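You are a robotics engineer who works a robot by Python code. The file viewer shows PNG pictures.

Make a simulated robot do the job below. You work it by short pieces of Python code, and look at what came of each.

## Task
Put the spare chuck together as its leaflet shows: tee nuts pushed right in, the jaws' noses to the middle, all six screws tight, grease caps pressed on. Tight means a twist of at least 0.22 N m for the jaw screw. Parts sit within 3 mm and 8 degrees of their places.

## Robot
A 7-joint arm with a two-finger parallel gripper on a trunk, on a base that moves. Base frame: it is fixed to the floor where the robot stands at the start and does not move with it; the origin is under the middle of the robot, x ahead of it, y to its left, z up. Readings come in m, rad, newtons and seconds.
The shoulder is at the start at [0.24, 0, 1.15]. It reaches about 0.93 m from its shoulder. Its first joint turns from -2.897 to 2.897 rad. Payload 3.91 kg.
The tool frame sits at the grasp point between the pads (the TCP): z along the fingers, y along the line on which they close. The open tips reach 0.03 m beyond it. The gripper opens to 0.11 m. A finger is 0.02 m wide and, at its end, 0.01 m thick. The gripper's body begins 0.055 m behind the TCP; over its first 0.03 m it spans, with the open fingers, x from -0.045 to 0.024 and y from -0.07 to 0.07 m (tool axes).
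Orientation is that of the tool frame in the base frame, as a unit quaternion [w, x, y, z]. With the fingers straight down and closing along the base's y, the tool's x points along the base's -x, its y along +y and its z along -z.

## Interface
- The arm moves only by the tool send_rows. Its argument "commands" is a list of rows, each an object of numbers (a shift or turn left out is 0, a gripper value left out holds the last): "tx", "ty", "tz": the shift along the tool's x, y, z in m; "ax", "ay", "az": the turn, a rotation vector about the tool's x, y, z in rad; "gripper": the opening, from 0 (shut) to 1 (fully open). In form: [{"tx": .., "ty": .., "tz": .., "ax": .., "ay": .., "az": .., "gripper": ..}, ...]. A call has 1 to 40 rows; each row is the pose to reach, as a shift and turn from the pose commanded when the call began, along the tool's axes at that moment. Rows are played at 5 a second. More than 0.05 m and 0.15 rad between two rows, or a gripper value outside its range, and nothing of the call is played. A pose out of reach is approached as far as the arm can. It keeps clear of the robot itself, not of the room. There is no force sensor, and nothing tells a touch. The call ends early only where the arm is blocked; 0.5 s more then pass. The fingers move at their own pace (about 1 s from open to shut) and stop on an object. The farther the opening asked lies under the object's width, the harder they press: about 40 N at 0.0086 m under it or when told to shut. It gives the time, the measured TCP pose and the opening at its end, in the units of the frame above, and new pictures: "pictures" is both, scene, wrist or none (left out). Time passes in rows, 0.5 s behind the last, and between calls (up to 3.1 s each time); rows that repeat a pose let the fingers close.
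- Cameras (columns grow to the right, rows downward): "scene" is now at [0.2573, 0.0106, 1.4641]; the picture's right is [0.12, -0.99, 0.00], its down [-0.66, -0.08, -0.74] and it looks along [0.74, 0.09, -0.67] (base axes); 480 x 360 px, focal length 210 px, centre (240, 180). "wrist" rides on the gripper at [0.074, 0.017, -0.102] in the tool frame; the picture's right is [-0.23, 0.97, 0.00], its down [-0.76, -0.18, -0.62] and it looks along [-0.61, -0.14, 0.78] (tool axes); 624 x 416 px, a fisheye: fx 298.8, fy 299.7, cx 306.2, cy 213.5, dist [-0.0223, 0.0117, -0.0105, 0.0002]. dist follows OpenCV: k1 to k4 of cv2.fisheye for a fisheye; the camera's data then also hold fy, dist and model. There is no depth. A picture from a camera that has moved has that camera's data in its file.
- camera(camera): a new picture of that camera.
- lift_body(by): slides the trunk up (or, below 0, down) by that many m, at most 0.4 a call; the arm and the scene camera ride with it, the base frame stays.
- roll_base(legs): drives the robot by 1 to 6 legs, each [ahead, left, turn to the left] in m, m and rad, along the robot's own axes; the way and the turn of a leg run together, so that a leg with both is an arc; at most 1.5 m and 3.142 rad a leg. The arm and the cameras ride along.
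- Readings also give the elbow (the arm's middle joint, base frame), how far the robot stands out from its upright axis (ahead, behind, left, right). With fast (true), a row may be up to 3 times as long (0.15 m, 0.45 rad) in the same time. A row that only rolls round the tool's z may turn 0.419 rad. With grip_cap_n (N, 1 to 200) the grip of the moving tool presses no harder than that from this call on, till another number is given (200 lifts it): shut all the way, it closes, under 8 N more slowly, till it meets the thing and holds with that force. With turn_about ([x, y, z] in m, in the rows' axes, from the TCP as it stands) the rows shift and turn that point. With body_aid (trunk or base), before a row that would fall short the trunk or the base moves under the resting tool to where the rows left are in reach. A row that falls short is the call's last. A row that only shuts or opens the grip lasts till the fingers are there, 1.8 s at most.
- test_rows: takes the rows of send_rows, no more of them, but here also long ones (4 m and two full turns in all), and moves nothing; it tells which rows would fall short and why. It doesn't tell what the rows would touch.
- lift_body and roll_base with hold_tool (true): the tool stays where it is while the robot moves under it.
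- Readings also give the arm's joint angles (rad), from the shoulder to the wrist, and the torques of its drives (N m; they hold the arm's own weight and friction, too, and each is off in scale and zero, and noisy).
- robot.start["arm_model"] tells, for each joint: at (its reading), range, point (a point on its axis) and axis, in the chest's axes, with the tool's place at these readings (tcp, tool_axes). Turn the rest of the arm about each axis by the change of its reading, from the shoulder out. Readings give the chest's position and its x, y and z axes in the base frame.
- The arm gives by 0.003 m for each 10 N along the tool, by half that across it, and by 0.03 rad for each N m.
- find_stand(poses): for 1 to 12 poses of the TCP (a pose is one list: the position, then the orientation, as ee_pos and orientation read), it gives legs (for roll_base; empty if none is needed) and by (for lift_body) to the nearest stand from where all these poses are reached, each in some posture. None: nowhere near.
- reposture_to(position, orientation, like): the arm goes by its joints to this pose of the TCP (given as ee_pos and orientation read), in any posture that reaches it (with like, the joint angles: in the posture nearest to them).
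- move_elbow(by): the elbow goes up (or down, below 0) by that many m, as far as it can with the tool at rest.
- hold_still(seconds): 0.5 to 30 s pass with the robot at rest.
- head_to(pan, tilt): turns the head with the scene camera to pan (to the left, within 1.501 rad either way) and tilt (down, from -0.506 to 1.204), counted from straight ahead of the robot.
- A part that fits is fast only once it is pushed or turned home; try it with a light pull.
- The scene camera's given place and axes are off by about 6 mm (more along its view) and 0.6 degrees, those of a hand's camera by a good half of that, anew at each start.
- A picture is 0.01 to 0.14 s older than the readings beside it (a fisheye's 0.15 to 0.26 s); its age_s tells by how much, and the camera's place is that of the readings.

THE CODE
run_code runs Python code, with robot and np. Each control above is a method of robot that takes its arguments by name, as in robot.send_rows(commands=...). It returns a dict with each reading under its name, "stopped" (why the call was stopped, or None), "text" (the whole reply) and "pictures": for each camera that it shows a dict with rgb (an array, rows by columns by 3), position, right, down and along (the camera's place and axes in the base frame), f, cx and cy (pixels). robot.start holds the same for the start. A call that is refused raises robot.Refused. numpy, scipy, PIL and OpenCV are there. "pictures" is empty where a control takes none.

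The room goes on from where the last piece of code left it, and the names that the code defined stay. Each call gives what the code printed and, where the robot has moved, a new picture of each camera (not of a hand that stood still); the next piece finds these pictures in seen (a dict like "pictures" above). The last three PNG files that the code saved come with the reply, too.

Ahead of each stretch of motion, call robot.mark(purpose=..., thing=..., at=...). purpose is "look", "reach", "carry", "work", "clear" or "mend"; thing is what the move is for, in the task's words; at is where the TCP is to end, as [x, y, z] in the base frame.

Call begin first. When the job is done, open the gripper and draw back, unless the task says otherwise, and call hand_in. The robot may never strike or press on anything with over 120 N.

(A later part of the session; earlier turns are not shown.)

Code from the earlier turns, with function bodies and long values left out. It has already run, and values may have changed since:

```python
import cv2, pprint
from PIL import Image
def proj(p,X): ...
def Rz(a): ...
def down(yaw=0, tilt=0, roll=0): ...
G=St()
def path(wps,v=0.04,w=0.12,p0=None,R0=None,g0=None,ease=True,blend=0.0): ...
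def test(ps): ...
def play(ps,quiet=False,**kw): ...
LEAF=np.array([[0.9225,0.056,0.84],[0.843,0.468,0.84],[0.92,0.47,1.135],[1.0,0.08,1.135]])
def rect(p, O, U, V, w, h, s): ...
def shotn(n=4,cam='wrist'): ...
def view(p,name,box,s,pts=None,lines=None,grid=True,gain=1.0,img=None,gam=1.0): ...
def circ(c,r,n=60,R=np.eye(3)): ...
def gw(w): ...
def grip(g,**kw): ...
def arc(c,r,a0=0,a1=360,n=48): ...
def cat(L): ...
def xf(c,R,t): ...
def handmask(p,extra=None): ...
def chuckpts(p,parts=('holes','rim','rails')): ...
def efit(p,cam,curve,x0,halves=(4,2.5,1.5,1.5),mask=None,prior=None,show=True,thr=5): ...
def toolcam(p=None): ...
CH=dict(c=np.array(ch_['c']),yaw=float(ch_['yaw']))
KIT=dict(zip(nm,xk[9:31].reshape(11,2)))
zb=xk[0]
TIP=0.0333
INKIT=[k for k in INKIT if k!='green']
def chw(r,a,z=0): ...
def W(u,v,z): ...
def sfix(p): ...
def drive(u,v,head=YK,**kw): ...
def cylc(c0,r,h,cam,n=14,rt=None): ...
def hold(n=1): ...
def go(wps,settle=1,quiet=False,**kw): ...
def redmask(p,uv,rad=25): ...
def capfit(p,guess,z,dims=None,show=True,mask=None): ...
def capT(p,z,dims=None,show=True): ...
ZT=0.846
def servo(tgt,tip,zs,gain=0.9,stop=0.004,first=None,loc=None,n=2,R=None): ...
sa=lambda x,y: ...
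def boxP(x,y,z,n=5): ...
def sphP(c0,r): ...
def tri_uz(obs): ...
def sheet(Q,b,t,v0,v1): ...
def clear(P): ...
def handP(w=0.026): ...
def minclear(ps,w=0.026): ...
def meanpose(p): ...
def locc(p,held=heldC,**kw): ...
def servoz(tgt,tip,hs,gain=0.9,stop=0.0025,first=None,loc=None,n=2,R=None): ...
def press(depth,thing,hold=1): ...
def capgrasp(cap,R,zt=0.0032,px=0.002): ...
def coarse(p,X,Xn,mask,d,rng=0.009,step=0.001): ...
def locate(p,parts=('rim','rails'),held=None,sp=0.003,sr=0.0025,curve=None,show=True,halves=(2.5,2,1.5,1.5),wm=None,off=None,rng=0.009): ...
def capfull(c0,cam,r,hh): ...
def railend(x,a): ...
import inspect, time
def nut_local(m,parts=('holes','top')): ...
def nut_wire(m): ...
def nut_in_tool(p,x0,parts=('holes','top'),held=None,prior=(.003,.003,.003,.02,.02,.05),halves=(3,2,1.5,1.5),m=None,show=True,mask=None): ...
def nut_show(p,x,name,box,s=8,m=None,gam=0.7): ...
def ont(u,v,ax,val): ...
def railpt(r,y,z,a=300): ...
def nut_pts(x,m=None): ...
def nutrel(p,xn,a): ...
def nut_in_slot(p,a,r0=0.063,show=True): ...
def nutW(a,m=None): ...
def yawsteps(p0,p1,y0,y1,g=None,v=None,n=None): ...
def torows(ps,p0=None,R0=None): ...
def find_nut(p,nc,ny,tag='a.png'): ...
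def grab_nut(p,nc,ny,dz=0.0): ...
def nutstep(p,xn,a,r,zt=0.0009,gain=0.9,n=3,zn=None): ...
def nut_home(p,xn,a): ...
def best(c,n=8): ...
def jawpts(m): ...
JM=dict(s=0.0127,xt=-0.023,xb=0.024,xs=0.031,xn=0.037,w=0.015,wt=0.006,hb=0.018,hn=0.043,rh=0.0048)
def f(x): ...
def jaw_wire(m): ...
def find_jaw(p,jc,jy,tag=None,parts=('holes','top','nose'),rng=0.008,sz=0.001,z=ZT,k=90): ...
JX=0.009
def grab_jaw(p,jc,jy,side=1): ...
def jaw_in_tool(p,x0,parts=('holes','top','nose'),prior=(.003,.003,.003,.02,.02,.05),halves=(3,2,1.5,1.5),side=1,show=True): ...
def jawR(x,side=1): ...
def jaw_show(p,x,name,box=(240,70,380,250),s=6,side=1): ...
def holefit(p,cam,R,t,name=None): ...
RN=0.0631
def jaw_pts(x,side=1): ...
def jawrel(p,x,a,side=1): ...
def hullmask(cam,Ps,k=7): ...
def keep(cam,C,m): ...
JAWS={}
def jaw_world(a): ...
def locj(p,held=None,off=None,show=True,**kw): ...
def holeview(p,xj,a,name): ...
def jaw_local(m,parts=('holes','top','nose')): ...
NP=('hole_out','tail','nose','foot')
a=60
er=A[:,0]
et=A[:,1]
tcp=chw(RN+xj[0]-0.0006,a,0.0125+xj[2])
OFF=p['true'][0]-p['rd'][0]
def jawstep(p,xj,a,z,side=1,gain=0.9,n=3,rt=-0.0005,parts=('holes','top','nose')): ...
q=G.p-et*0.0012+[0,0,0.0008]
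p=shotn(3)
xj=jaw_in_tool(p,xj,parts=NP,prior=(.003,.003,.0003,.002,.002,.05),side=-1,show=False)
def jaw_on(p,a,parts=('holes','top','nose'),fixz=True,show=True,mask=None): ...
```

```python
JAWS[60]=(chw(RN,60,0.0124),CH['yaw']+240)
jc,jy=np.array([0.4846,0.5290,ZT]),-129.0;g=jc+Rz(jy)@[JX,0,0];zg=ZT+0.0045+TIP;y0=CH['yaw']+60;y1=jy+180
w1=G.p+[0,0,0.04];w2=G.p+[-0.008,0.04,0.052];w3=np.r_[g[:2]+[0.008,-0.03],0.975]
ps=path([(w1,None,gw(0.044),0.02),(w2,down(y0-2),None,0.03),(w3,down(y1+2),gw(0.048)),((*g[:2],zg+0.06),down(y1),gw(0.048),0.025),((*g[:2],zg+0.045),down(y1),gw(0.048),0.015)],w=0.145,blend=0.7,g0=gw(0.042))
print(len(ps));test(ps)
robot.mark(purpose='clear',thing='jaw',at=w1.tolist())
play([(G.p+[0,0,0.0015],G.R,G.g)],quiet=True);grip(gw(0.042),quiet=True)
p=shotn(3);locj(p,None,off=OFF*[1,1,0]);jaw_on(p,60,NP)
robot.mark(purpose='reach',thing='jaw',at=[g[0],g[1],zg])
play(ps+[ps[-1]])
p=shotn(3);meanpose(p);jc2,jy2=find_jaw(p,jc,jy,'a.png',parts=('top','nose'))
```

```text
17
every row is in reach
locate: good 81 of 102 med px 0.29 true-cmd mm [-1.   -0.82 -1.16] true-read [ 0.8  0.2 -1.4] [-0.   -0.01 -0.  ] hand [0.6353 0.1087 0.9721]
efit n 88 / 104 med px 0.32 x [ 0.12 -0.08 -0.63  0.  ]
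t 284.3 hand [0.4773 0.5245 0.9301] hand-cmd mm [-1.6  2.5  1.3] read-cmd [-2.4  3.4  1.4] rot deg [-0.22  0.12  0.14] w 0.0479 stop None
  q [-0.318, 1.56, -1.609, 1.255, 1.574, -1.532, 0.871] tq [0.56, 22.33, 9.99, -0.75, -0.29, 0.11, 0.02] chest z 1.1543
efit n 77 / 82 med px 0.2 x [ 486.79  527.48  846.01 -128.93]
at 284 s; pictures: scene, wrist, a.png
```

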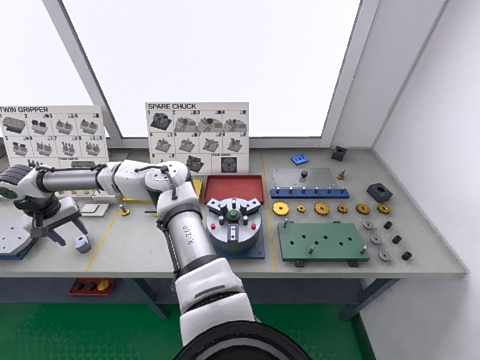

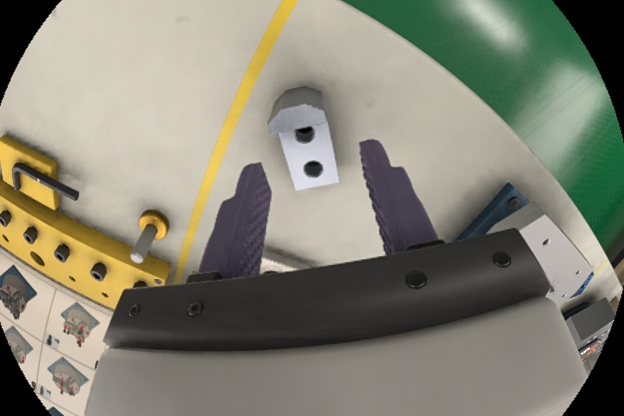

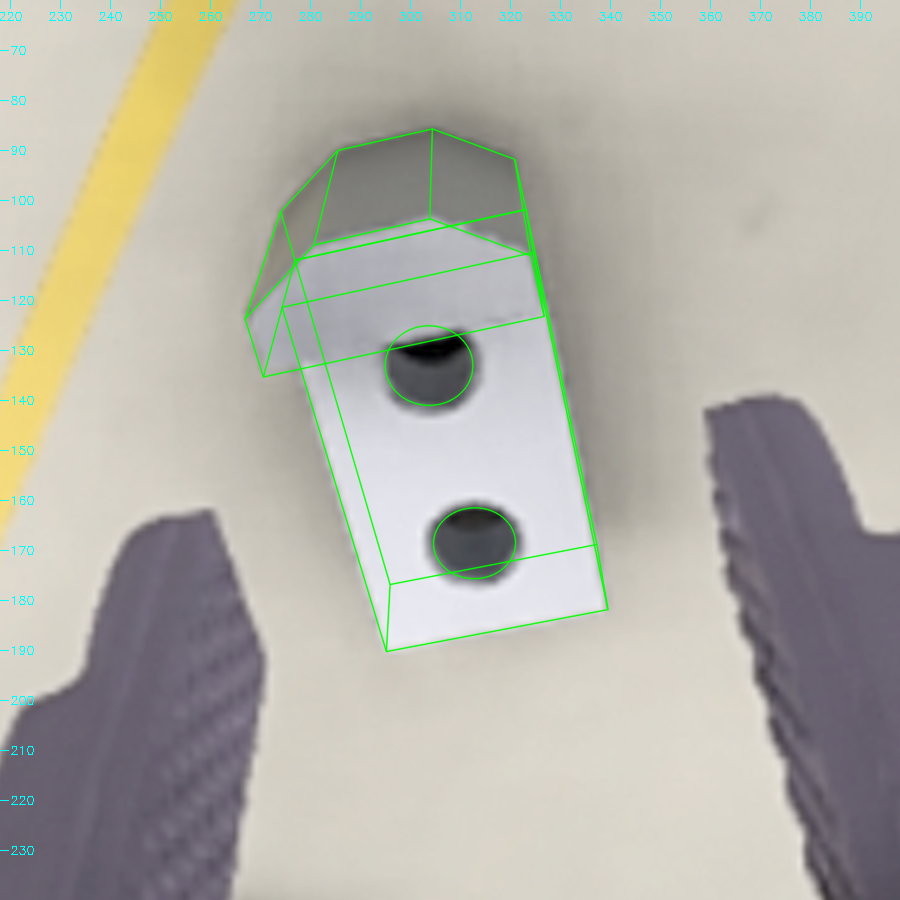

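```python
p=grab_jaw(p,np.r_[jc2[:2],ZT],jy2,side=-1);h,R=p['true'];print('table by readings',(h[2]-ZT)*1e3)
xj=jaw_in_tool(p,np.r_[-JX,0,h[2]-ZT,0,0,0],parts=NP,halves=(5,3,2,1.5,1.5),prior=(.003,.003,.003,.003,.003,.05),side=-1);jaw_show(p,xj,'b.png',side=-1)
assert 0.0285<G.last['grip_width']<0.031
a=180;A=Rz(CH['yaw']+a);er=A[:,0];et=A[:,1];y0=jy2+180;y1=CH['yaw']+a;Ri=down(y1)
tcp=chw(RN+xj[0]-0.001,a,0.0125+xj[2]+0.0015);print(tcp);hov=tcp+[0,0,0.013]
w1=np.r_[G.p[:2],0.92];w2=np.r_[G.p[:2]+[0.008,-0.06],0.985];w3=np.array([0.535,0.15,1.016]);w4=tcp+[-0.003,0.012,0.042]
ps=path([(w1,None,None,0.02),(w2,down(y0+16),None,0.035)]+yawsteps(w2,w3,y0+16,y1-26)+[(w4,down(y1-2),None,0.035),(tcp+[0,0,0.026],Ri,None,0.02),(hov,Ri,None,0.01)],blend=0.7,w=0.14)
r=test(ps);print(len(ps),[(round(np.linalg.norm(q[0][:2]-CH['c'][:2]),3),round(q[0][2]-xj[2]-CH['c'][2],3)) for q in ps][12:])
assert 'every row' in r['text']
robot.mark(purpose='carry',thing='jaw',at=tcp.tolist())
play(ps+[ps[-1]])
p=shotn(4);xj=jaw_in_tool(p,xj,parts=NP,prior=(.003,.003,.0002,.002,.002,.05),side=-1);locj(p,jaw_pts(xj,-1));locj(p,jaw_pts(xj,-1));jawrel(p,xj,a,-1);OFF=p['true'][0]-p['rd'][0]
view(p,'a.png',(100,0,520,280),3,pts=chuckpts(p,('rim','rails')),gam=0.7,lines=[proj(p,w@Rz(JAWS[k][1]).T+JAWS[k][0]) for w in jaw_wire(JM) for k in JAWS]);
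```

```text
t 286.7 hand [0.4807 0.52   0.8823] hand-cmd mm [-1.   0.4 -1.5] read-cmd [-1.2 -0.7 -0.4] rot deg [-0.11  0.17  0.07] w 0.0295 stop None
  q [-0.309, 1.489, -1.639, 1.248, 1.517, -1.482, 0.86] tq [1.39, 22.61, 9.91, -0.18, -0.41, 0.06, 0.08] chest z 1.1543
table by readings 37.36664440796022
efit n 72 / 104 med px 0.22 x [-8.93 -0.28 35.79 -0.73 -7.94 -8.44]
[0.5659 0.0488 0.9724]
every row is in reach
23 [(np.float64(0.22), np.float64(0.047)), (np.float64(0.195), np.float64(0.05)), (np.float64(0.172), np.float64(0.052)), (np.float64(0.149), np.float64(0.055)), (np.float64(0.126), np.float64(0.057)), (np.float64(0.1), np.float64(0.057)), (np.float64(0.076), np.float64(0.057)), (np.float64(0.058), np.float64(0.054)), (np.float64(0.054), np.float64(0.044)), (np.float64(0.053), np.float64(0.032)), (np.float64(0.053), np.float64(0.027))]
t 291.7 hand [0.5635 0.0492 0.982 ] hand-cmd mm [-2.4  0.4 -3.4] read-cmd [-2.7  0.1 -2. ] rot deg [-0.01  0.11 -0.11] w 0.0296 stop None
  q [1.077, 1.494, -1.466, 2.288, 1.585, -1.7, -1.922] tq [0.35, 15.45, 10.35, -0.1, -0.29, 0.07, 0.09] chest z 1.1654
efit n 75 / 104 med px 0.19 x [ -8.58  -0.3   35.23   0.11 -13.88  -0.47]
locate: good 63 of 83 med px 0.31 true-cmd mm [ 1.34 -0.94 -1.96] true-read [ 3.8 -1.3  1.4] [ 0.02 -0.01  0.01] hand [0.5673 0.0479 0.9835]
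locate: good 63 of 83 med px 0.31 true-cmd mm [ 1.34 -0.94 -1.96] true-read [ 3.8 -1.3  1.4] [ 0.02 -0.01  0.01] hand [0.5673 0.0479 0.9835]
jaw centre off (r,y,z) mm [-2.44  0.84 13.47] yaw -0.08 pitch -0.9 roll 0.03
at 292 s; pictures: scene, wrist, b.png, a.png
```

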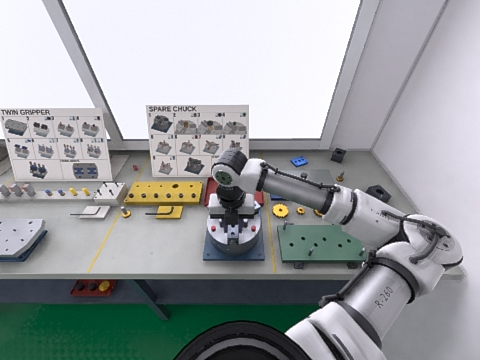

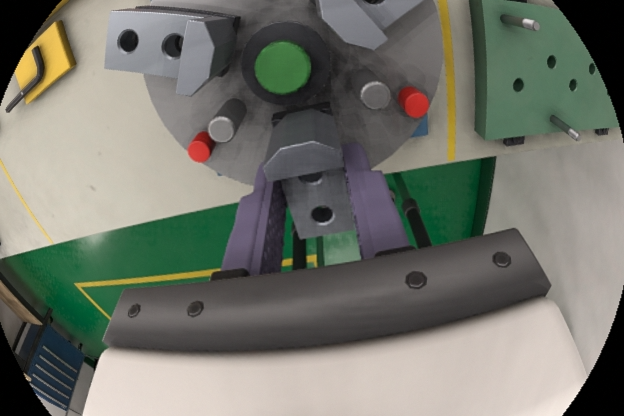

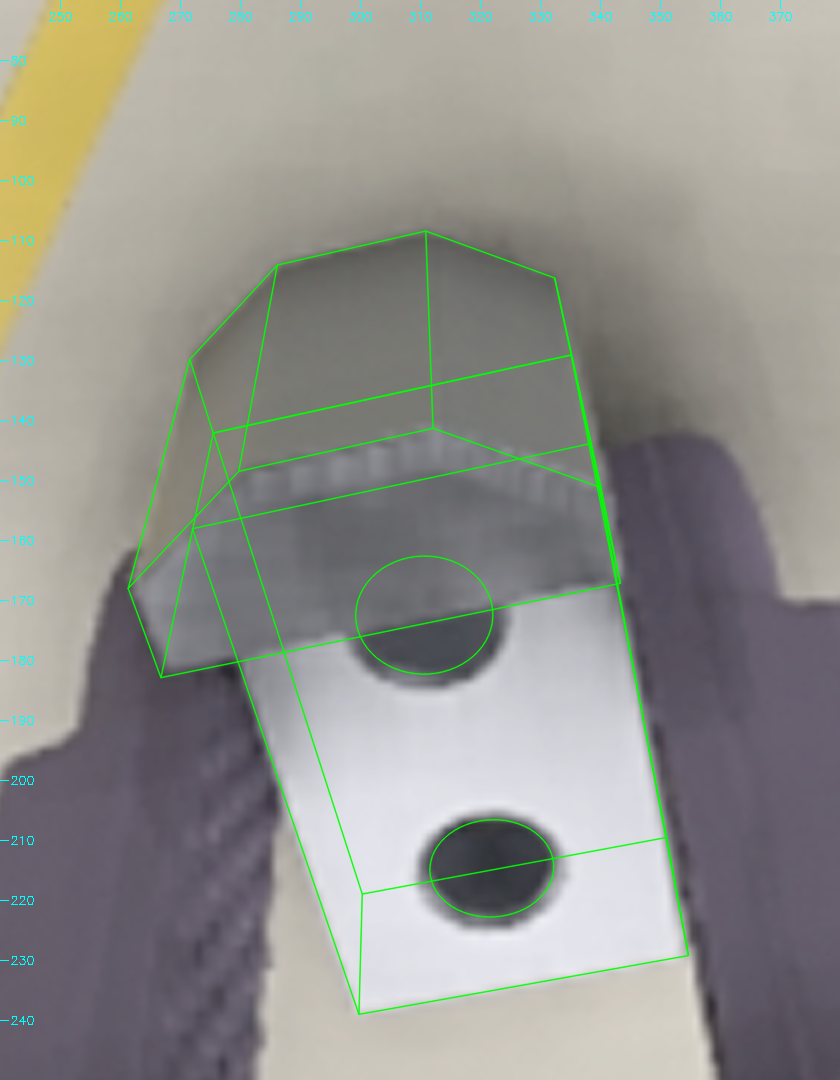

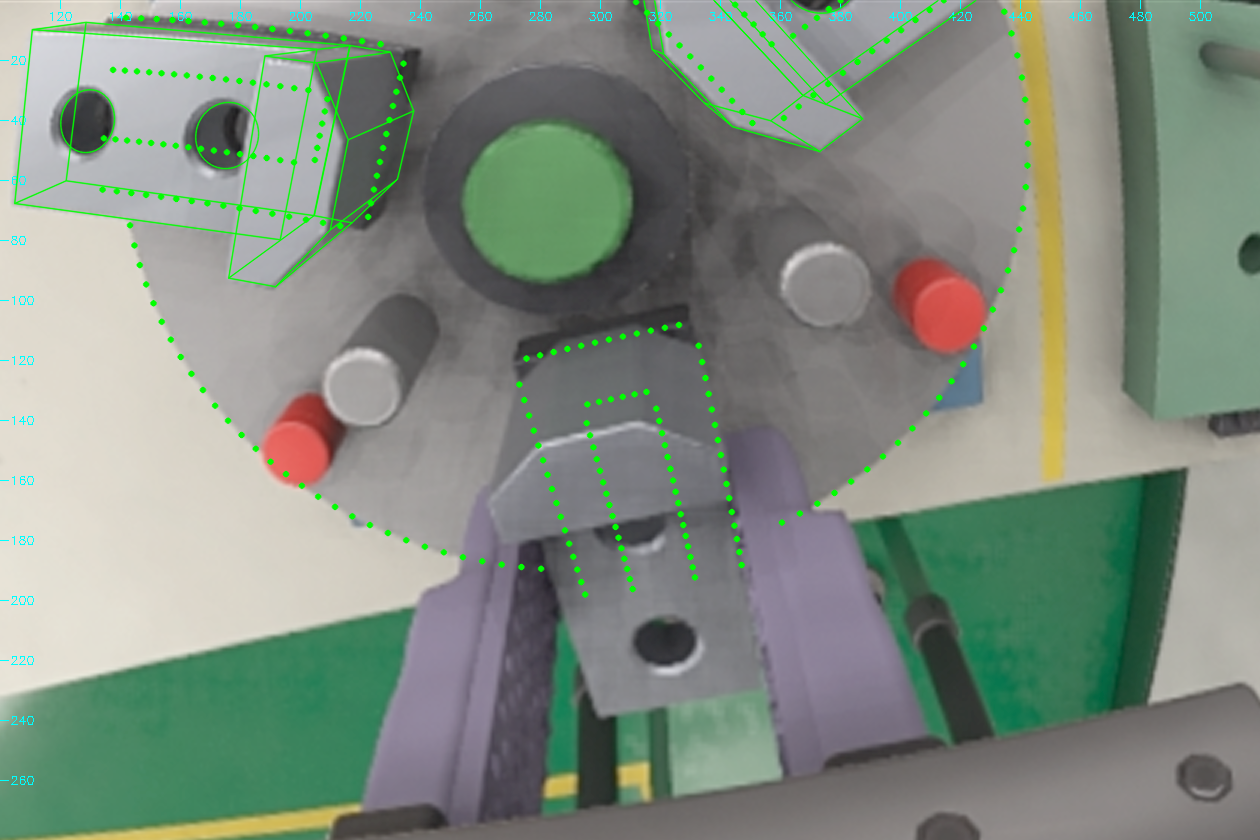

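```python
def jaw_in_tool3(p,x0,parts,side,show=False):
    T=toolcam();C=jaw_local(JM,parts)
    cv=lambda x:xf(C,jawR(np.r_[0,0,0,0,0,x[2]],side),np.r_[x[0],x[1],x0[2]])
    x=efit(p,T,cv,[x0[0],x0[1],x0[5]],halves=(3,2,1.5,1.5),mask=handmask(p),prior=[.003,.003,.05],show=show);return np.r_[x[0],x[1],x0[2],0,0,x[2]]
xj=jaw_in_tool3(p,np.r_[-0.0095,-0.0003,0.037,0,0,0],NP,-1,True)
def jawstep(p,xj,a,z,side=1,gain=0.9,n=3,rt=-0.0005,parts=NP):
    c,yw=jawrel(p,xj,a,side);A=Rz(CH['yaw']+a)
    d=A@np.array([gain*(rt-c[0]),-gain*c[1],z-c[2]]);k=max(1,int(np.ceil(abs(d[2])/0.004)));p0=G.p.copy();R1=Rz(-yw*0.8 if abs(yw)>0.5 else 0)@G.R
    rr=play([(p0+np.r_[d[:2],d[2]*min(1,(i+1)/k)],R1,G.g) for i in range(k+1)],quiet=True)
    p=shotn(n);xj=jaw_in_tool3(p,xj,parts,side);locj(p,jaw_pts(xj,side),off=OFF*[1,1,0])
    print('lag (r,y,z)',np.round(A.T@(p['true'][0]-G.p)*1e3,2),'read lag z',round((rr['ee_pos'][2]-G.p[2])*1e3,1),'tq',rr['joint torques'],rr['stopped']);p['c'],p['yw']=jawrel(p,xj,a,side)
    return p,xj
p,xj=jawstep(p,xj,a,0.0055,side=-1,gain=1.0,rt=-0.0005)
if -0.002<p['c'][0]<0.0002 and abs(p['c'][1])<0.001:
    p,xj=jawstep(p,xj,a,-0.0005,side=-1,rt=-0.0003)
```

```text
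efit n 64 / 104 med px 0.32 x [-8.99 -0.65  5.51]
jaw centre off (r,y,z) mm [-2.02  0.49 11.69] yaw -0.42 pitch -0.1 roll 0.03
locate: good 67 of 82 med px 0.21 true-cmd mm [ 2.46 -0.72 -1.32] true-read [-0.6  0.2 -0.6] [ 0.   -0.   -0.02] hand [0.5668 0.0483 0.9779]
lag (r,y,z) [-2.29  1.15 -1.32] read lag z -2.0 tq [0.99, 14.74, 9.97, 0.05, -0.32, 0.06, 0.04] None
jaw centre off (r,y,z) mm [-1.73 -0.01  6.13] yaw -0.68 pitch -0.06 roll 0.13
jaw centre off (r,y,z) mm [-1.73 -0.01  6.13] yaw -0.68 pitch -0.06 roll 0.13
locate: good 69 of 80 med px 0.21 true-cmd mm [ 2.31 -0.16 -0.48] true-read [ 0.7  1.2 -1. ] [-0.    0.   -0.03] hand [0.5654 0.0486 0.9721]
lag (r,y,z) [-2.24  0.58 -0.48] read lag z 0.6 tq [0.17, 14.88, 9.0, 0.3, 0.06, -0.05, 0.12] None
jaw centre off (r,y,z) mm [-0.66 -0.34  0.31] yaw -0.21 pitch 0.19 roll -0.01
at 293 s; pictures: scene, wrist
```

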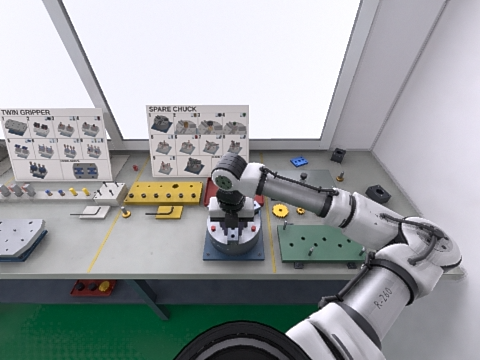

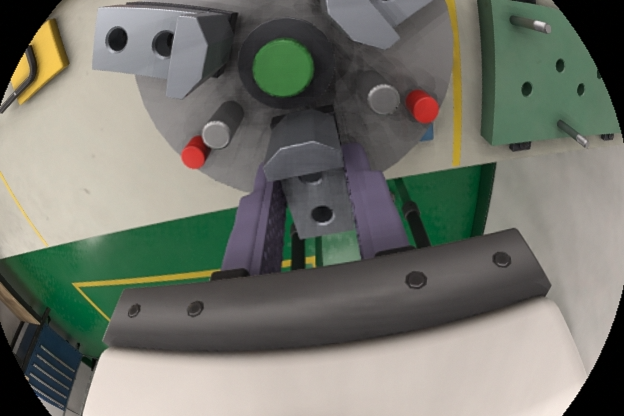

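```python
x=jaw_on(p,180,NP);jaw_on(p,60,('hole_out','tail','nose'))
view(p,'a.png',(240,90,380,250),6,gam=0.6,lines=[proj(p,w@Rz(CH['yaw']+360).T+chw(RN,180,0.0124)) for w in jaw_wire(JM)]);
print(KIT, zb, INKIT)
```

```text
efit n 70 / 104 med px 0.61 x [ 0.16 -0.65  0.53  0.  ]
efit n 79 / 86 med px 0.39 x [0.69 0.56 0.23 0.  ]
{'s1': array([0.7369, 0.2448]), 's2': array([0.7282, 0.2922]), 's3': array([0.7194, 0.3397]), 's4': array([0.7106, 0.3873]), 's5': array([0.7018, 0.4349]), 's6': array([0.6932, 0.4823]), 'pin1': array([0.7696, 0.3979]), 'pin2': array([0.7609, 0.4454]), 'pin3': array([0.7521, 0.4929]), 'green': array([0.7926, 0.2754]), 'disc': array([0.7805, 0.3398])} 0.8683372555007961 ['s1', 's2', 's3', 's4', 's5', 's6']
at 293 s; pictures: a.png
```

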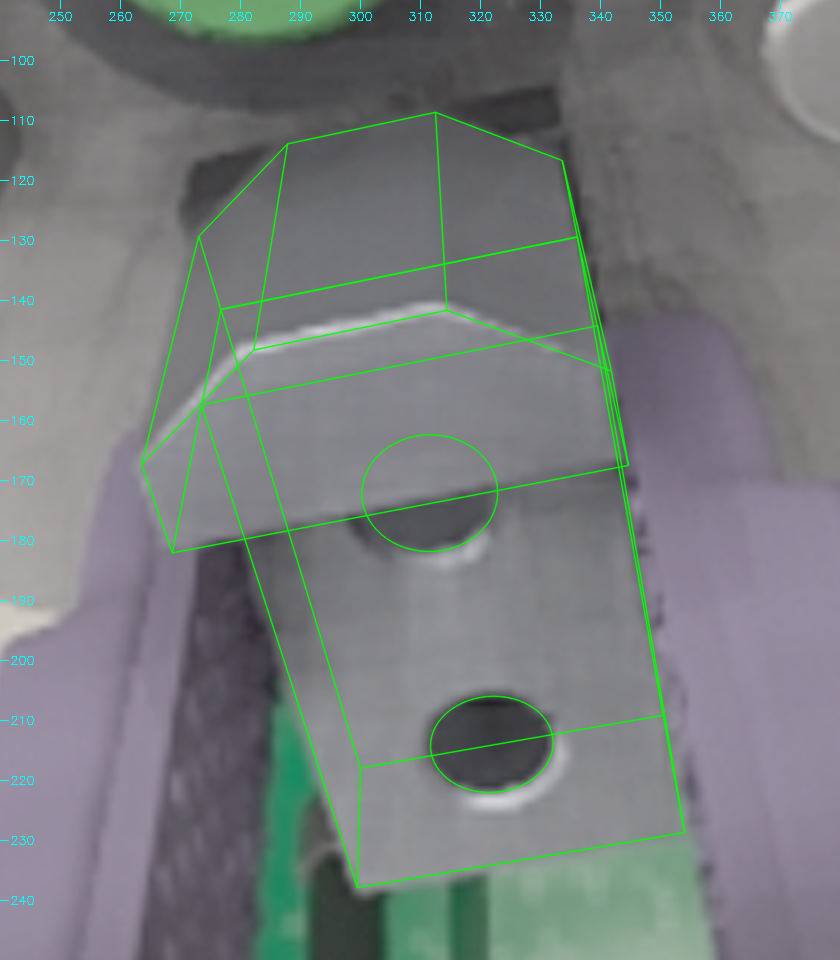

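```python
JAWS[180]=(chw(RN,180,0.0124),CH['yaw']+360)
print(type(LEAF),getattr(LEAF,'shape',None));
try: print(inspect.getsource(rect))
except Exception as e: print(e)
q=G.pics[2];view(q,'a.png',(200,0,460,200),5,gam=1.0)
keyc=W(0.70,0.20,0.86)
for t in best(keyc,10): print(t)
for t in best(np.r_[KIT['s2'],0.88],10): print(t)
```

```text
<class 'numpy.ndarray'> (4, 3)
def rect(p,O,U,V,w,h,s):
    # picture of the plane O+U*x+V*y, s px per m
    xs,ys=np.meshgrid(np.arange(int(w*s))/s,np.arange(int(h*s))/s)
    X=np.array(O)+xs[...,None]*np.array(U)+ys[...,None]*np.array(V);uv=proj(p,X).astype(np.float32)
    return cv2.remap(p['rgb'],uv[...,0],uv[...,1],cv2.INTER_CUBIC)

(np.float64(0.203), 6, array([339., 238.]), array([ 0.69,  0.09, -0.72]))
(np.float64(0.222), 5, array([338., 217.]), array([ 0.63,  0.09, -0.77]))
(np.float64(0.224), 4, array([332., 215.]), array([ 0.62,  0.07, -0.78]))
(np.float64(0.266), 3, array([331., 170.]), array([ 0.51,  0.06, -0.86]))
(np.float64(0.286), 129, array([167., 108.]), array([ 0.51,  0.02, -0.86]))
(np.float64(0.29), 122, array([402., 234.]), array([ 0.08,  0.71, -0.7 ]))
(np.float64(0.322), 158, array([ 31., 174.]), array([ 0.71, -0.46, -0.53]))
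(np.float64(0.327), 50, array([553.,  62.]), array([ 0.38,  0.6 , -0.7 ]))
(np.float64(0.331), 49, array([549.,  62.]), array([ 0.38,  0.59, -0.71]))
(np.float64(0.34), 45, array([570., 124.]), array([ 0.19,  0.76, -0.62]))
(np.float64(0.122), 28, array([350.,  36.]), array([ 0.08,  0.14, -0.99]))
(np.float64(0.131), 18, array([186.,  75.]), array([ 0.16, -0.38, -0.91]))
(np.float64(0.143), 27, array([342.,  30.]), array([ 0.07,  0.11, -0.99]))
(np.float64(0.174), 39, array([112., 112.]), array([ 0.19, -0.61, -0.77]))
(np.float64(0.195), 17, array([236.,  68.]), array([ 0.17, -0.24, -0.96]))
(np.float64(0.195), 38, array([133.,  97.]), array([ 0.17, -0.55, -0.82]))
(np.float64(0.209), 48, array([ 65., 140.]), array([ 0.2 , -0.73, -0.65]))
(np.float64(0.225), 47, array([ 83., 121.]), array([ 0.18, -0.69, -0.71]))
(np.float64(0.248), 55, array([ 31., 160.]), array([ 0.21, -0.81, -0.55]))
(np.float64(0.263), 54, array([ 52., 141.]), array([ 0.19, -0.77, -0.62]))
at 293 s; pictures: a.png
```

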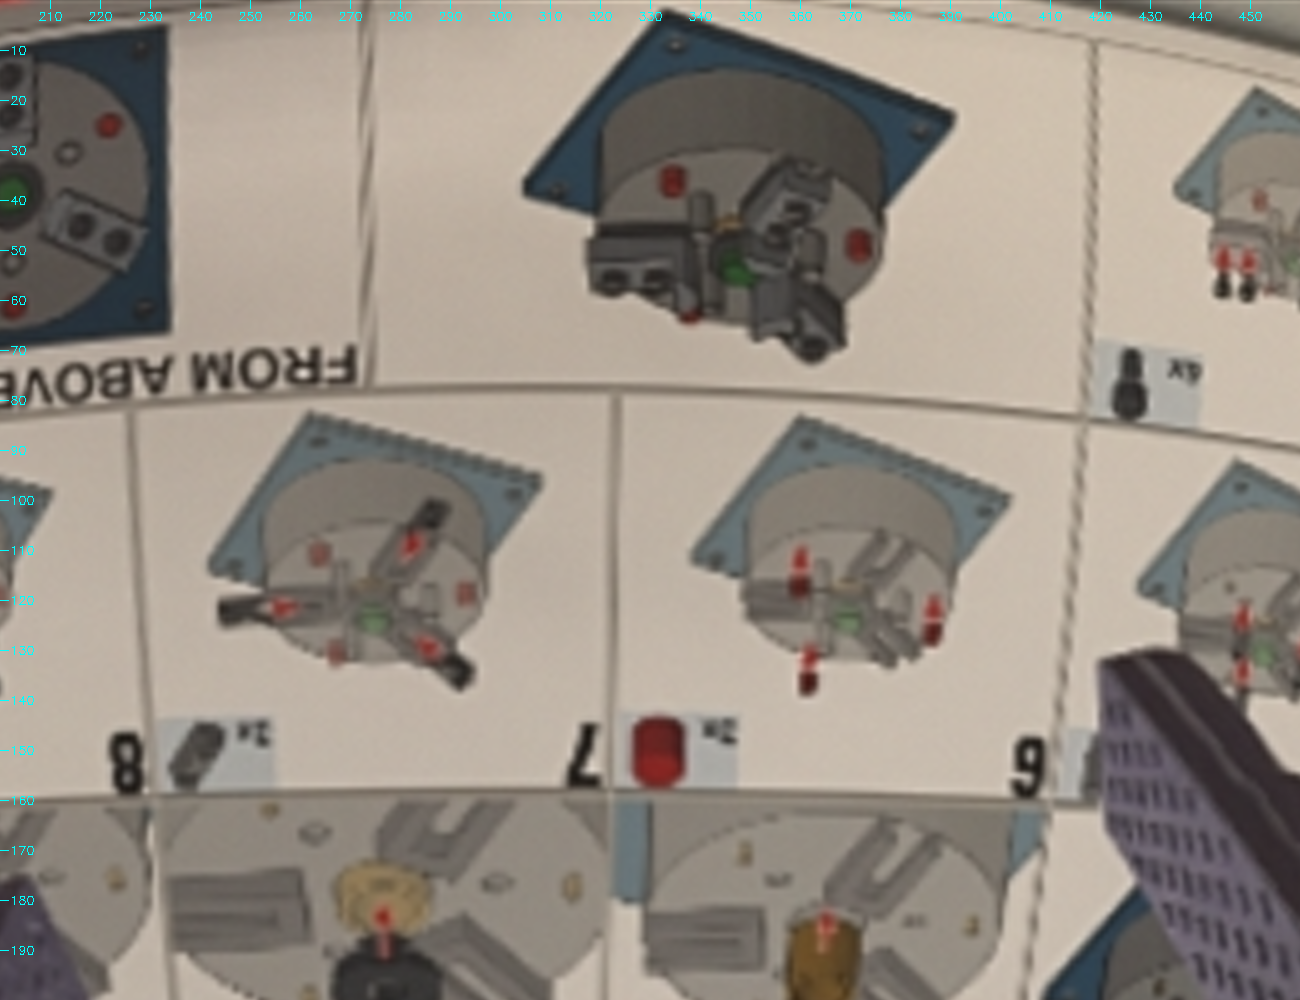

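```python
ims=[]
for i,c,k in((28,np.r_[KIT['s2'],0.876],35),(18,np.r_[KIT['s2'],0.876],35),(39,np.r_[KIT['s2'],0.876],35),(6,keyc,90),(4,keyc,90),(129,keyc,70)):
    q=G.pics[i];u,v=proj(q,c).round();ims.append(cv2.resize(view(q,None,(u-k,v-k,u+k,v+k),300/k,gam=0.6),(600,600)))
Image.fromarray(np.vstack([np.hstack(ims[:3]),np.hstack(ims[3:])])).save('a.png')
print(robot.start['arm_model'])
```

```text
{'at': [-0.40195, 1.62822, -1.07495, 1.95669, 1.82893, -2.00242, 2.4302], 'range': [[-2.86234, 2.86234], [-1.15192, 2.16421], [-2.56563, 2.56563], [0.03491, 2.56563], [-2.86234, 2.86234], [-2.00713, 2.00713], [-3.00197, 3.00197]], 'point': [[0.1, 0.0, 0.1], [0.1, 0.0, 0.0], [0.1992, 0.0422, 0.0062], [0.4177, 0.1688, 0.0374], [0.3636, 0.2605, 0.0938], [0.1953, 0.4057, 0.1962], [0.1953, 0.4057, 0.1262]], 'axis': [[0.0, 0.0, -1.0], [0.3912, -0.9203, 0.0], [0.9188, 0.3905, 0.0573], [0.1397, -0.4576, 0.8781], [-0.6878, 0.5931, 0.4185], [0.6531, 0.7573, 0.0001], [0.0, 0.0001, -1.0]], 'slides': [False, False, False, False, False, False, False], 'tcp': [0.1953, 0.4057, -0.0088], 'tool_axes': [[-1.0, 0.0002, 0.0], [0.0002, 1.0, 0.0001], [0.0, 0.0001, -1.0]]}
at 293 s; pictures: a.png
```

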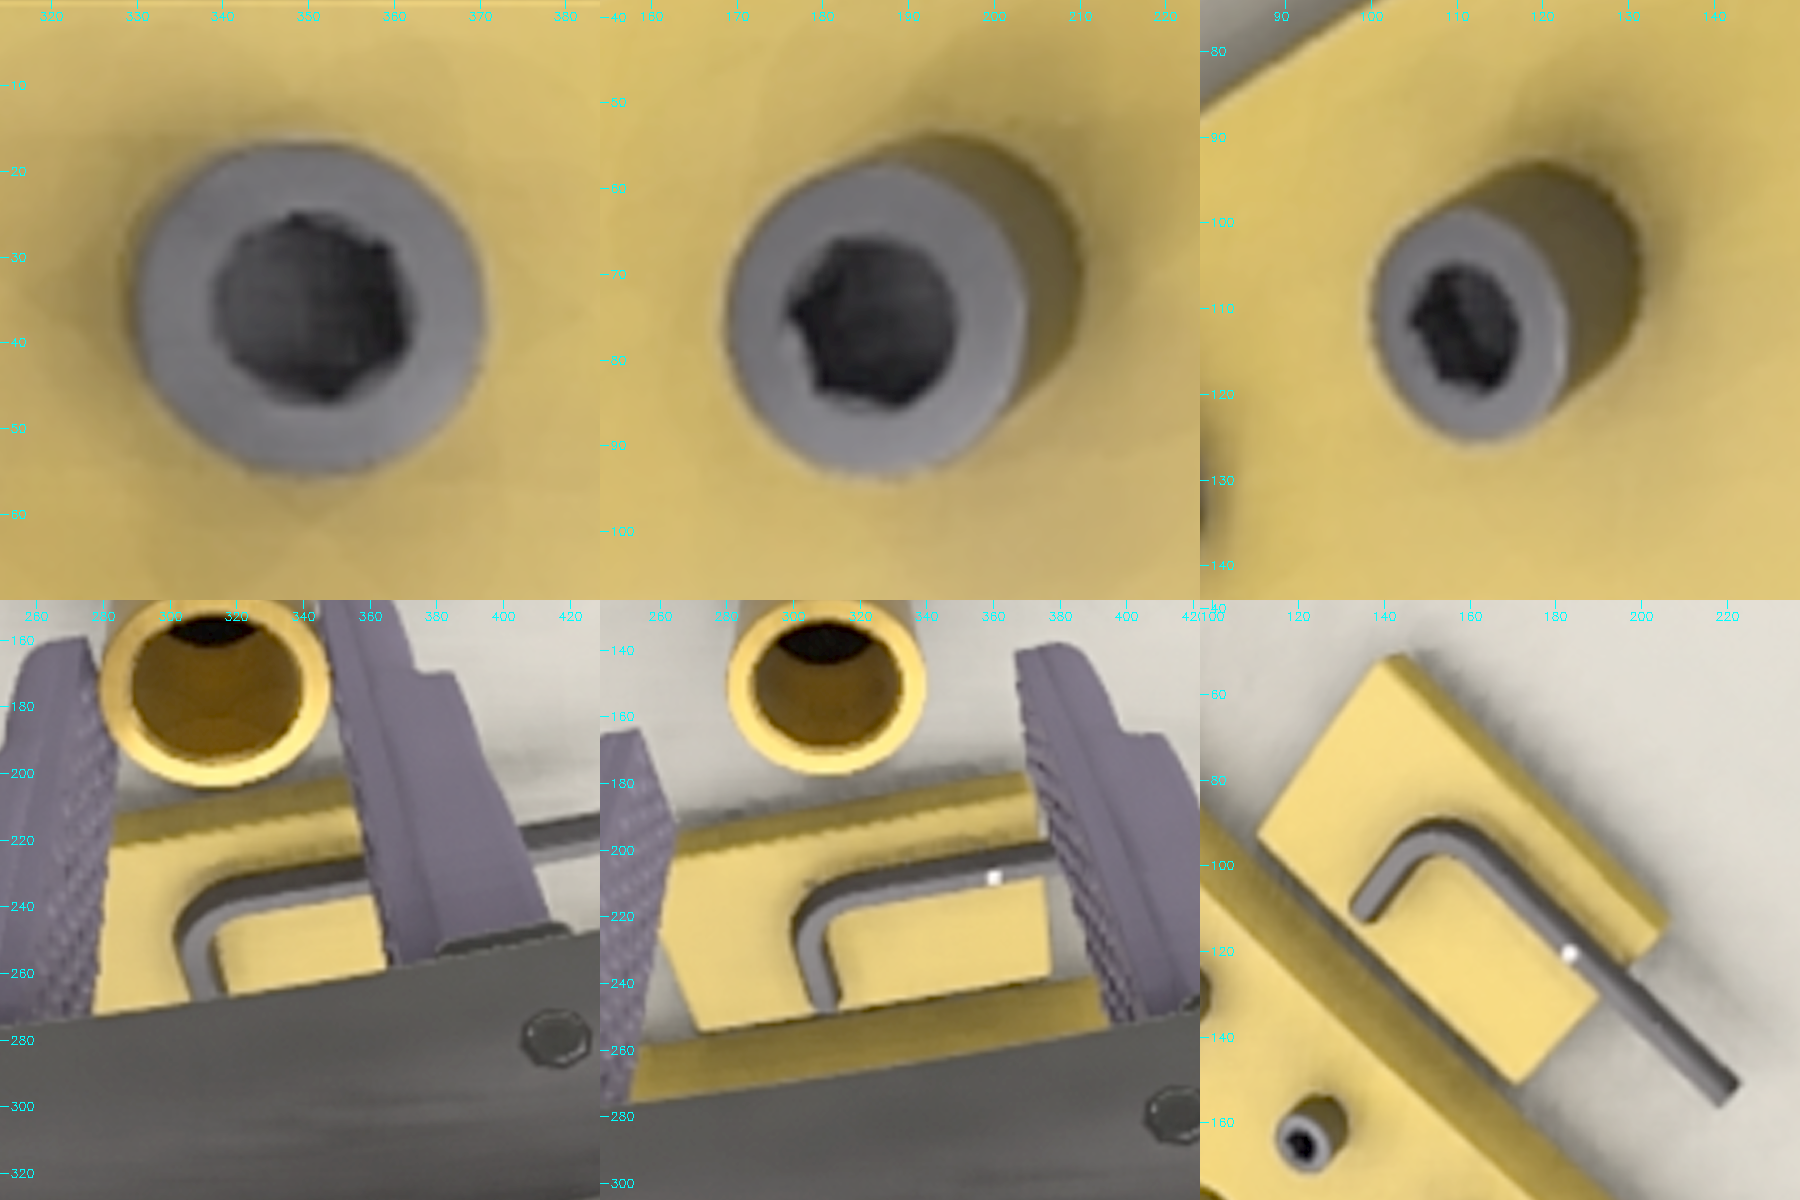

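```python
AXT=np.array([-0.0016,-0.0003,0])   # true tool axis in my tool frame
SH=0.0107;SR=0.008;ZHEAD=zb+0.0017+SH   # head top in the kit
def screw_wps(name,yaw,sx):
    R=down(yaw);g=np.r_[KIT[name],0]-R@(np.array([sx,-0.0003,0])-AXT);zg=ZHEAD-0.0012-0.0078+TIP
    return g,zg,R
yaw=CH['yaw']+120;SX_=-0.0056
g,zg,R0=screw_wps('s1',yaw,SX_);y0=CH['yaw']+180
w1=G.p+[0,0,0.042];w2=G.p+[0.02,0.035,0.056];w3=np.r_[g[:2]+[-0.025,-0.03],1.0]
ps=path([(w1,None,gw(0.044),0.02),(w2,down(y0-8),gw(0.04),0.03),(w3,down(yaw+5),gw(0.03)),((*g[:2],zg+0.045),R0,gw(0.03),0.025),((*g[:2],zg+0.022),R0,gw(0.03),0.012)],w=0.145,blend=0.7,g0=gw(0.042))
print(len(ps),zg);r=test(ps);print(minclear(ps)[::3]);assert 'every row' in r['text']
robot.mark(purpose='clear',thing='jaw',at=w1.tolist())
play([(G.p+[0,0,0.001],G.R,G.g)],quiet=True);grip(gw(0.042),quiet=True)
p=shotn(3);locj(p,None,off=OFF*[1,1,0]);jaw_on(p,180,NP)
robot.mark(purpose='reach',thing='jaw screw',at=[g[0],g[1],zg])
play(ps+[ps[-1]])
p=shotn(3);meanpose(p);PS=p
view(p,'a.png',(150,20,470,260),4,gam=0.7,lines=[proj(p,circ(np.r_[KIT[k],ZHEAD],SR)) for k in INKIT]);
```

```text
15 0.9050372555007962
every row is in reach
[(322, 'cam'), (322, 'cam'), (261, 'fing'), (182, 'fing'), (130, 'fing')]
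locate: good 66 of 78 med px 0.2 true-cmd mm [ 2.03 -0.32 -1.63] true-read [ 0.4  1.  -1.2] [-0.   -0.01 -0.04] hand [0.5651 0.0485 0.972 ]
efit n 77 / 104 med px 0.43 x [-0.26 -0.26 -0.06  0.  ]
t 297.8 hand [0.7381 0.2417 0.9278] hand-cmd mm [-1.4  0.   0.8] read-cmd [-1.7 -1.8  0.2] rot deg [-0.03  0.04  0.14] w 0.0298 stop None
  q [0.4, 1.527, -1.588, 1.403, 1.531, -1.548, -1.086] tq [-0.16, 21.37, 10.4, -0.49, -0.33, 0.09, 0.05] chest z 1.1589
at 298 s; pictures: scene, wrist, a.png
```

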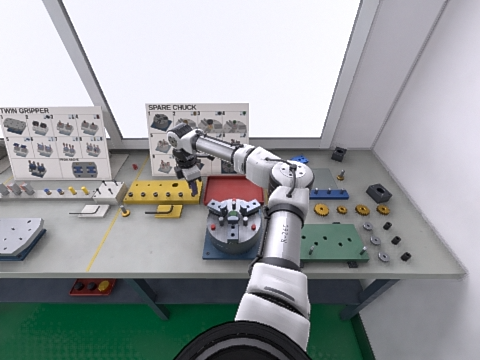

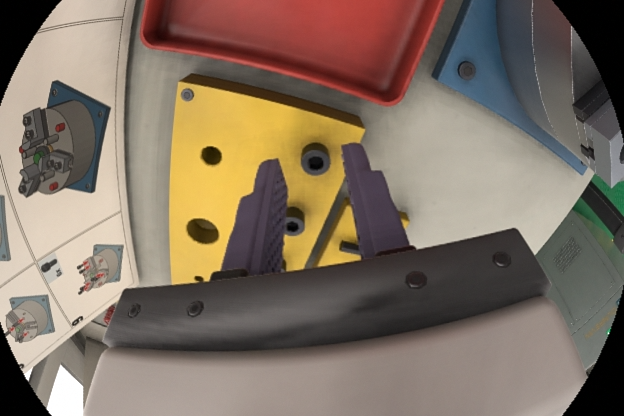

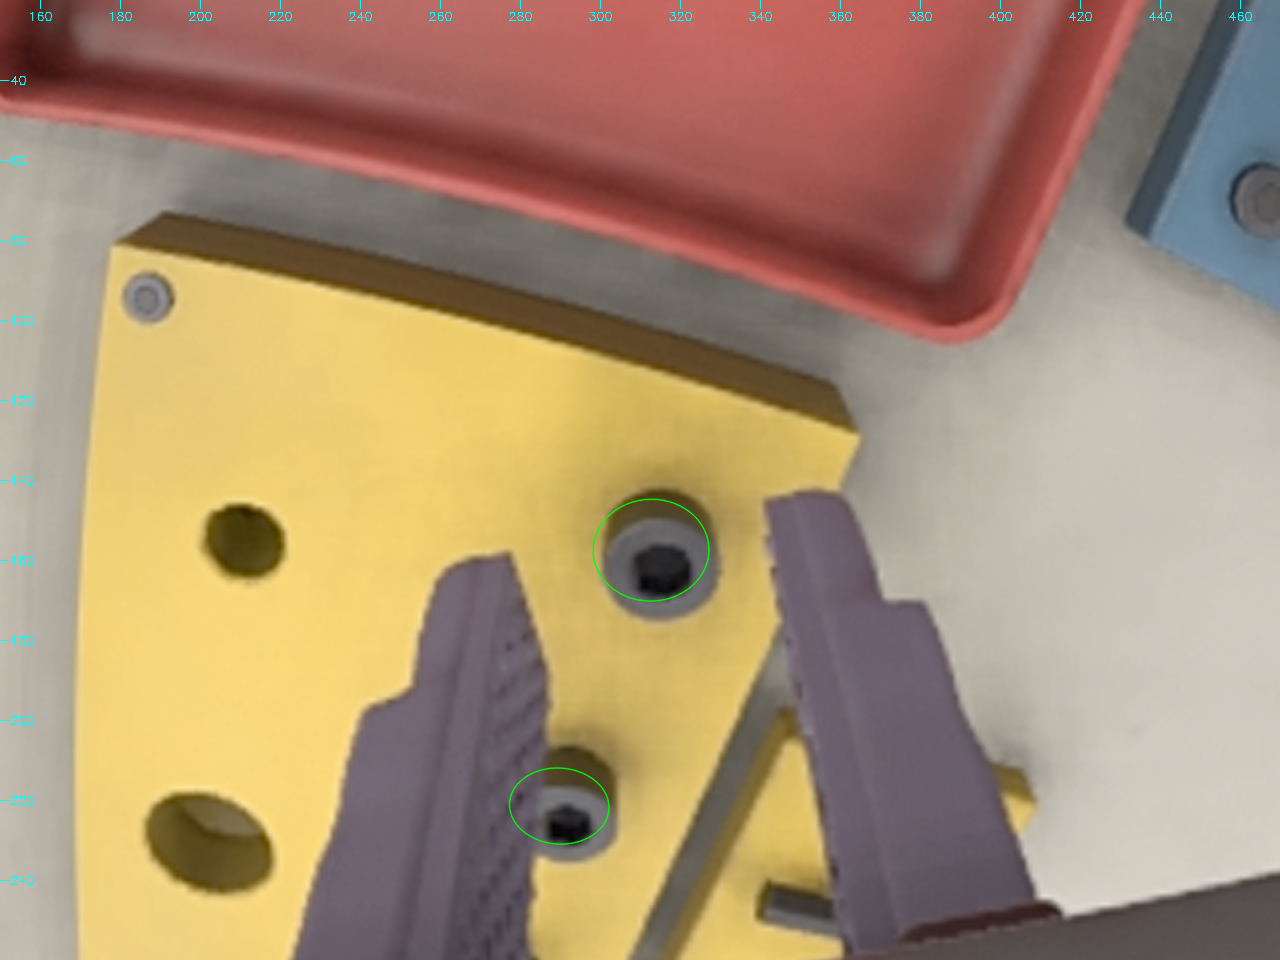

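```python
def head_curve(c,up,camp,side=True,r=SR,h=SH):
    # c: centre of the head's top; up: unit axis
    d=camp-c;d=d-up*(d@up);d/=np.linalg.norm(d);B=np.stack([d,np.cross(up,d),up],1)
    L=[arc([0,0,0],r,0,348,30)]
    if side: L+=[arc([0,0,-h],r,-55,55,12)]
    return xf(cat(L),B,c)
UPT=np.array([0,0,-1.])
def screw_in_tool(p,x0,fixz=True,halves=(7,4,2.5,1.5,1.5),side=True,show=True,mask=None):
    T=toolcam();mask=handmask(p) if mask is None else mask
    # coarse search first
    g=cv2.GaussianBlur(np.sqrt(p['rgb'].astype(np.float32))*16,(0,0),0.8);gx=cv2.Sobel(g,cv2.CV_32F,1,0)/8;gy=cv2.Sobel(g,cv2.CV_32F,0,1)/8
    X,Xn=head_curve(x0,UPT,T['position'],side);uv=proj(T,X);tn=proj(T,Xn)-uv;tn/=np.linalg.norm(tn,axis=1)[:,None];n=np.stack([tn[:,1],-tn[:,0]],1)
    s=np.arange(-0.006,0.00601,0.0005);D=np.array([[i,j,0] for i in s for j in s]);U=proj(T,X[None]+D[:,None]).astype(np.float32)
    m=np.linalg.norm(cv2.remap(gx,U[...,0],U[...,1],cv2.INTER_LINEAR)*n[None,:,0,None]+cv2.remap(gy,U[...,0],U[...,1],cv2.INTER_LINEAR)*n[None,:,1,None],axis=2)
    x1=x0+D[np.minimum(m,10).mean(1).argmax()]
    cv=lambda x:head_curve(np.r_[x[0],x[1],x0[2] if fixz else x[2]],UPT,T['position'],side)
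    x=efit(p,T,cv,x1,halves=(2.5,1.5,1.5),mask=mask,prior=[.003,.003,.003],show=show,thr=3)
    if fixz: x[2]=x0[2]
    return x
def screw_show(p,x,name,k=45,extra=()):
    T=toolcam();u,v=proj(T,x).round();return view(p,name,(u-k,v-k-10,u+k,v+k-10),400/k,gam=0.6,lines=[proj(T,circ(x,SR)),proj(T,circ(x+[0,0,SH],SR))]+[proj(T,e) for e in extra])
def grab_screw(p,name,sx):
    h,R=p['true'];x0=R.T@(np.r_[KIT[name],ZHEAD-0.0012]-h);x=screw_in_tool(p,x0);print('expected',x0*1e3)
    d=R@(x-[sx,-0.0003,0]);q=np.r_[G.p[:2]+d[:2],ZHEAD-0.0012-0.0078+TIP]
    play([(q+[0,0,0.014],G.R,gw(0.028)),(q+[0,0,0.007],G.R,gw(0.026)),(q+[0,0,0.002],G.R,gw(0.024)),(q,G.R,gw(0.024))],quiet=True)
    grip(0.0);p=shotn(4);h,R=meanpose(p);z=h[2]-(ZHEAD-0.0012)
    x=screw_in_tool(p,np.r_[sx,-0.0003,z]);screw_in_tool(p,x,fixz=False);INKIT.remove(name);return p,x
p,xs=grab_screw(p,'s1',SX_);screw_show(p,xs,'a.png');
```

```text
efit n 42 / 42 med px 0.2 x [-7.77  0.02 48.17]
expected [-3.5526 -0.5538 48.1749]
t 299.7 hand [0.7376 0.2435 0.9042] hand-cmd mm [-0.2  0.4 -0.8] read-cmd [-1.9  1.5 -1.8] rot deg [-0.08  0.   -0.16] w 0.0147 stop None
  q [0.391, 1.492, -1.606, 1.393, 1.499, -1.524, -1.079] tq [0.7, 21.66, 10.27, 0.14, -0.21, -0.02, 0.08] chest z 1.1589
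efit n 17 / 42 med px 0.31 x [-5.59 -0.7  25.38]
efit n 16 / 42 med px 0.17 x [-4.59 -0.53 23.57]
at 300 s; pictures: scene, wrist, a.png
```

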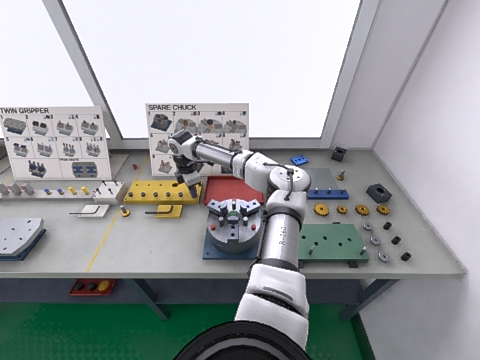

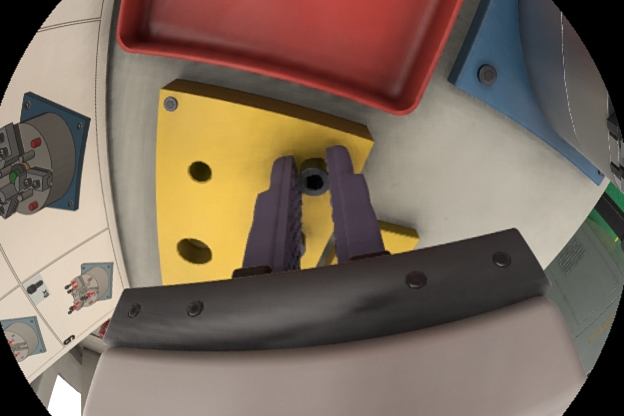

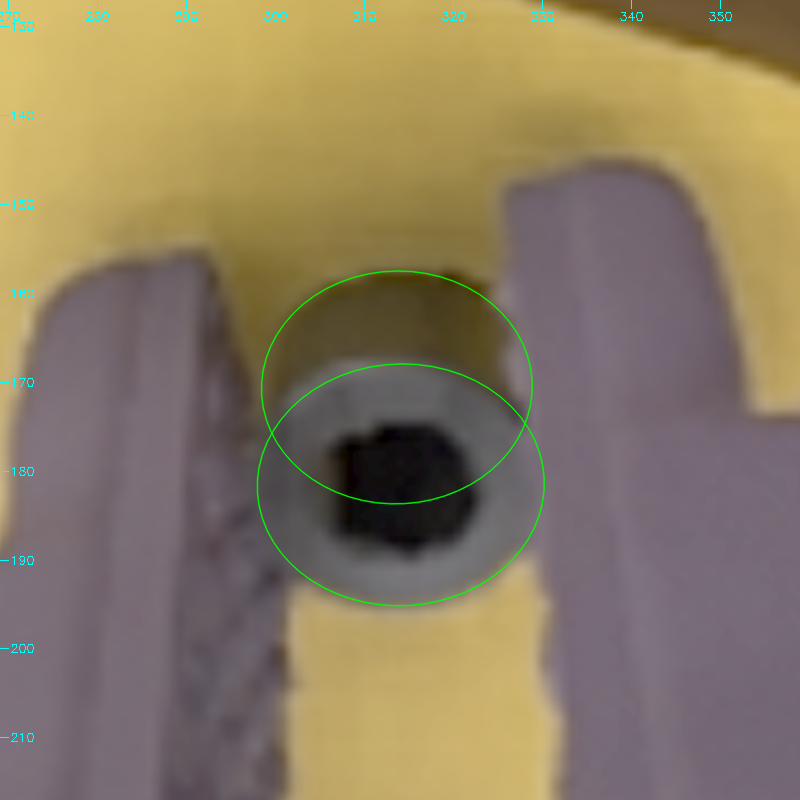

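```python
ZJ=0.0295   # jaw top above the face
def hole(a,inner): return chw(RN+(-0.0127 if inner else 0.0127),a,ZJ)
def screw_pts(x,L=0.025): return [np.vstack([circ(x,SR,20),circ(x+[0,0,SH],SR,20)]),np.vstack([circ(x+[0,0,SH],0.0045,20),circ(x+[0,0,SH+L],0.0045,20)])]
a=300;A=Rz(CH['yaw']+a);er=A[:,0];et=A[:,1];Ri=G.R.copy();tg=hole(a,True)
tcp=tg-Ri@(xs-AXT)*[1,1,0];tcp[2]=tg[2]+xs[2]+SH
hov=tcp+[0,0,0.033]
ps=path([(G.p+[0,0,0.032],None,None,0.012),(np.r_[G.p[:2]+[-0.01,-0.03],1.02],None,None,0.035),(np.r_[0.69,0.09,1.052],None,None),(np.r_[tcp[:2],1.05],Ri,None,0.03),(hov,Ri,None,0.012)],blend=0.6)
r=test(ps);print(len(ps),hov);assert 'every row' in r['text']
robot.mark(purpose='carry',thing='jaw screw',at=tcp.tolist())
play(ps+[ps[-1]])
p=shotn(4);locj(p,screw_pts(xs));locj(p,screw_pts(xs));OFF=p['true'][0]-p['rd'][0]
x2=screw_in_tool(p,xs)
view(p,'a.png',(180,60,460,270),4,pts=chuckpts(p,('rim',)),gam=0.7,lines=[proj(p,w@Rz(JAWS[k][1]).T+JAWS[k][0]) for w in jaw_wire(JM) for k in JAWS]);
view(p,'b.png',(270,110,360,210),10,gam=0.5);
```

```text
every row is in reach
15 [0.6532 0.0169 1.0212]
t 303.0 hand [0.6491 0.0173 1.0198] hand-cmd mm [-4.1  0.4 -1.4] read-cmd [-3.3  0.5 -1.2] rot deg [-0.06 -0.03 -0.16] w 0.0147 stop None
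  q [1.059, 1.585, -1.41, 2.014, 1.655, -1.71, -1.122] tq [0.46, 17.47, 10.56, -0.65, -0.31, 0.08, 0.08] chest z 1.163
locate: good 88 of 101 med px 0.2 true-cmd mm [-0.13 -3.36  2.9 ] true-read [ 4.  -3.8  4.3] [ 0.02 -0.01  0.01] hand [0.6531 0.0135 1.0241]
locate: good 89 of 103 med px 0.19 true-cmd mm [-0.15 -3.35  2.87] true-read [ 4.  -3.8  4.3] [ 0.02 -0.01  0.01] hand [0.6531 0.0136 1.0241]
efit n 16 / 42 med px 0.21 x [-5.66 -0.69 25.38]
at 303 s; pictures: scene, wrist, a.png, b.png
```

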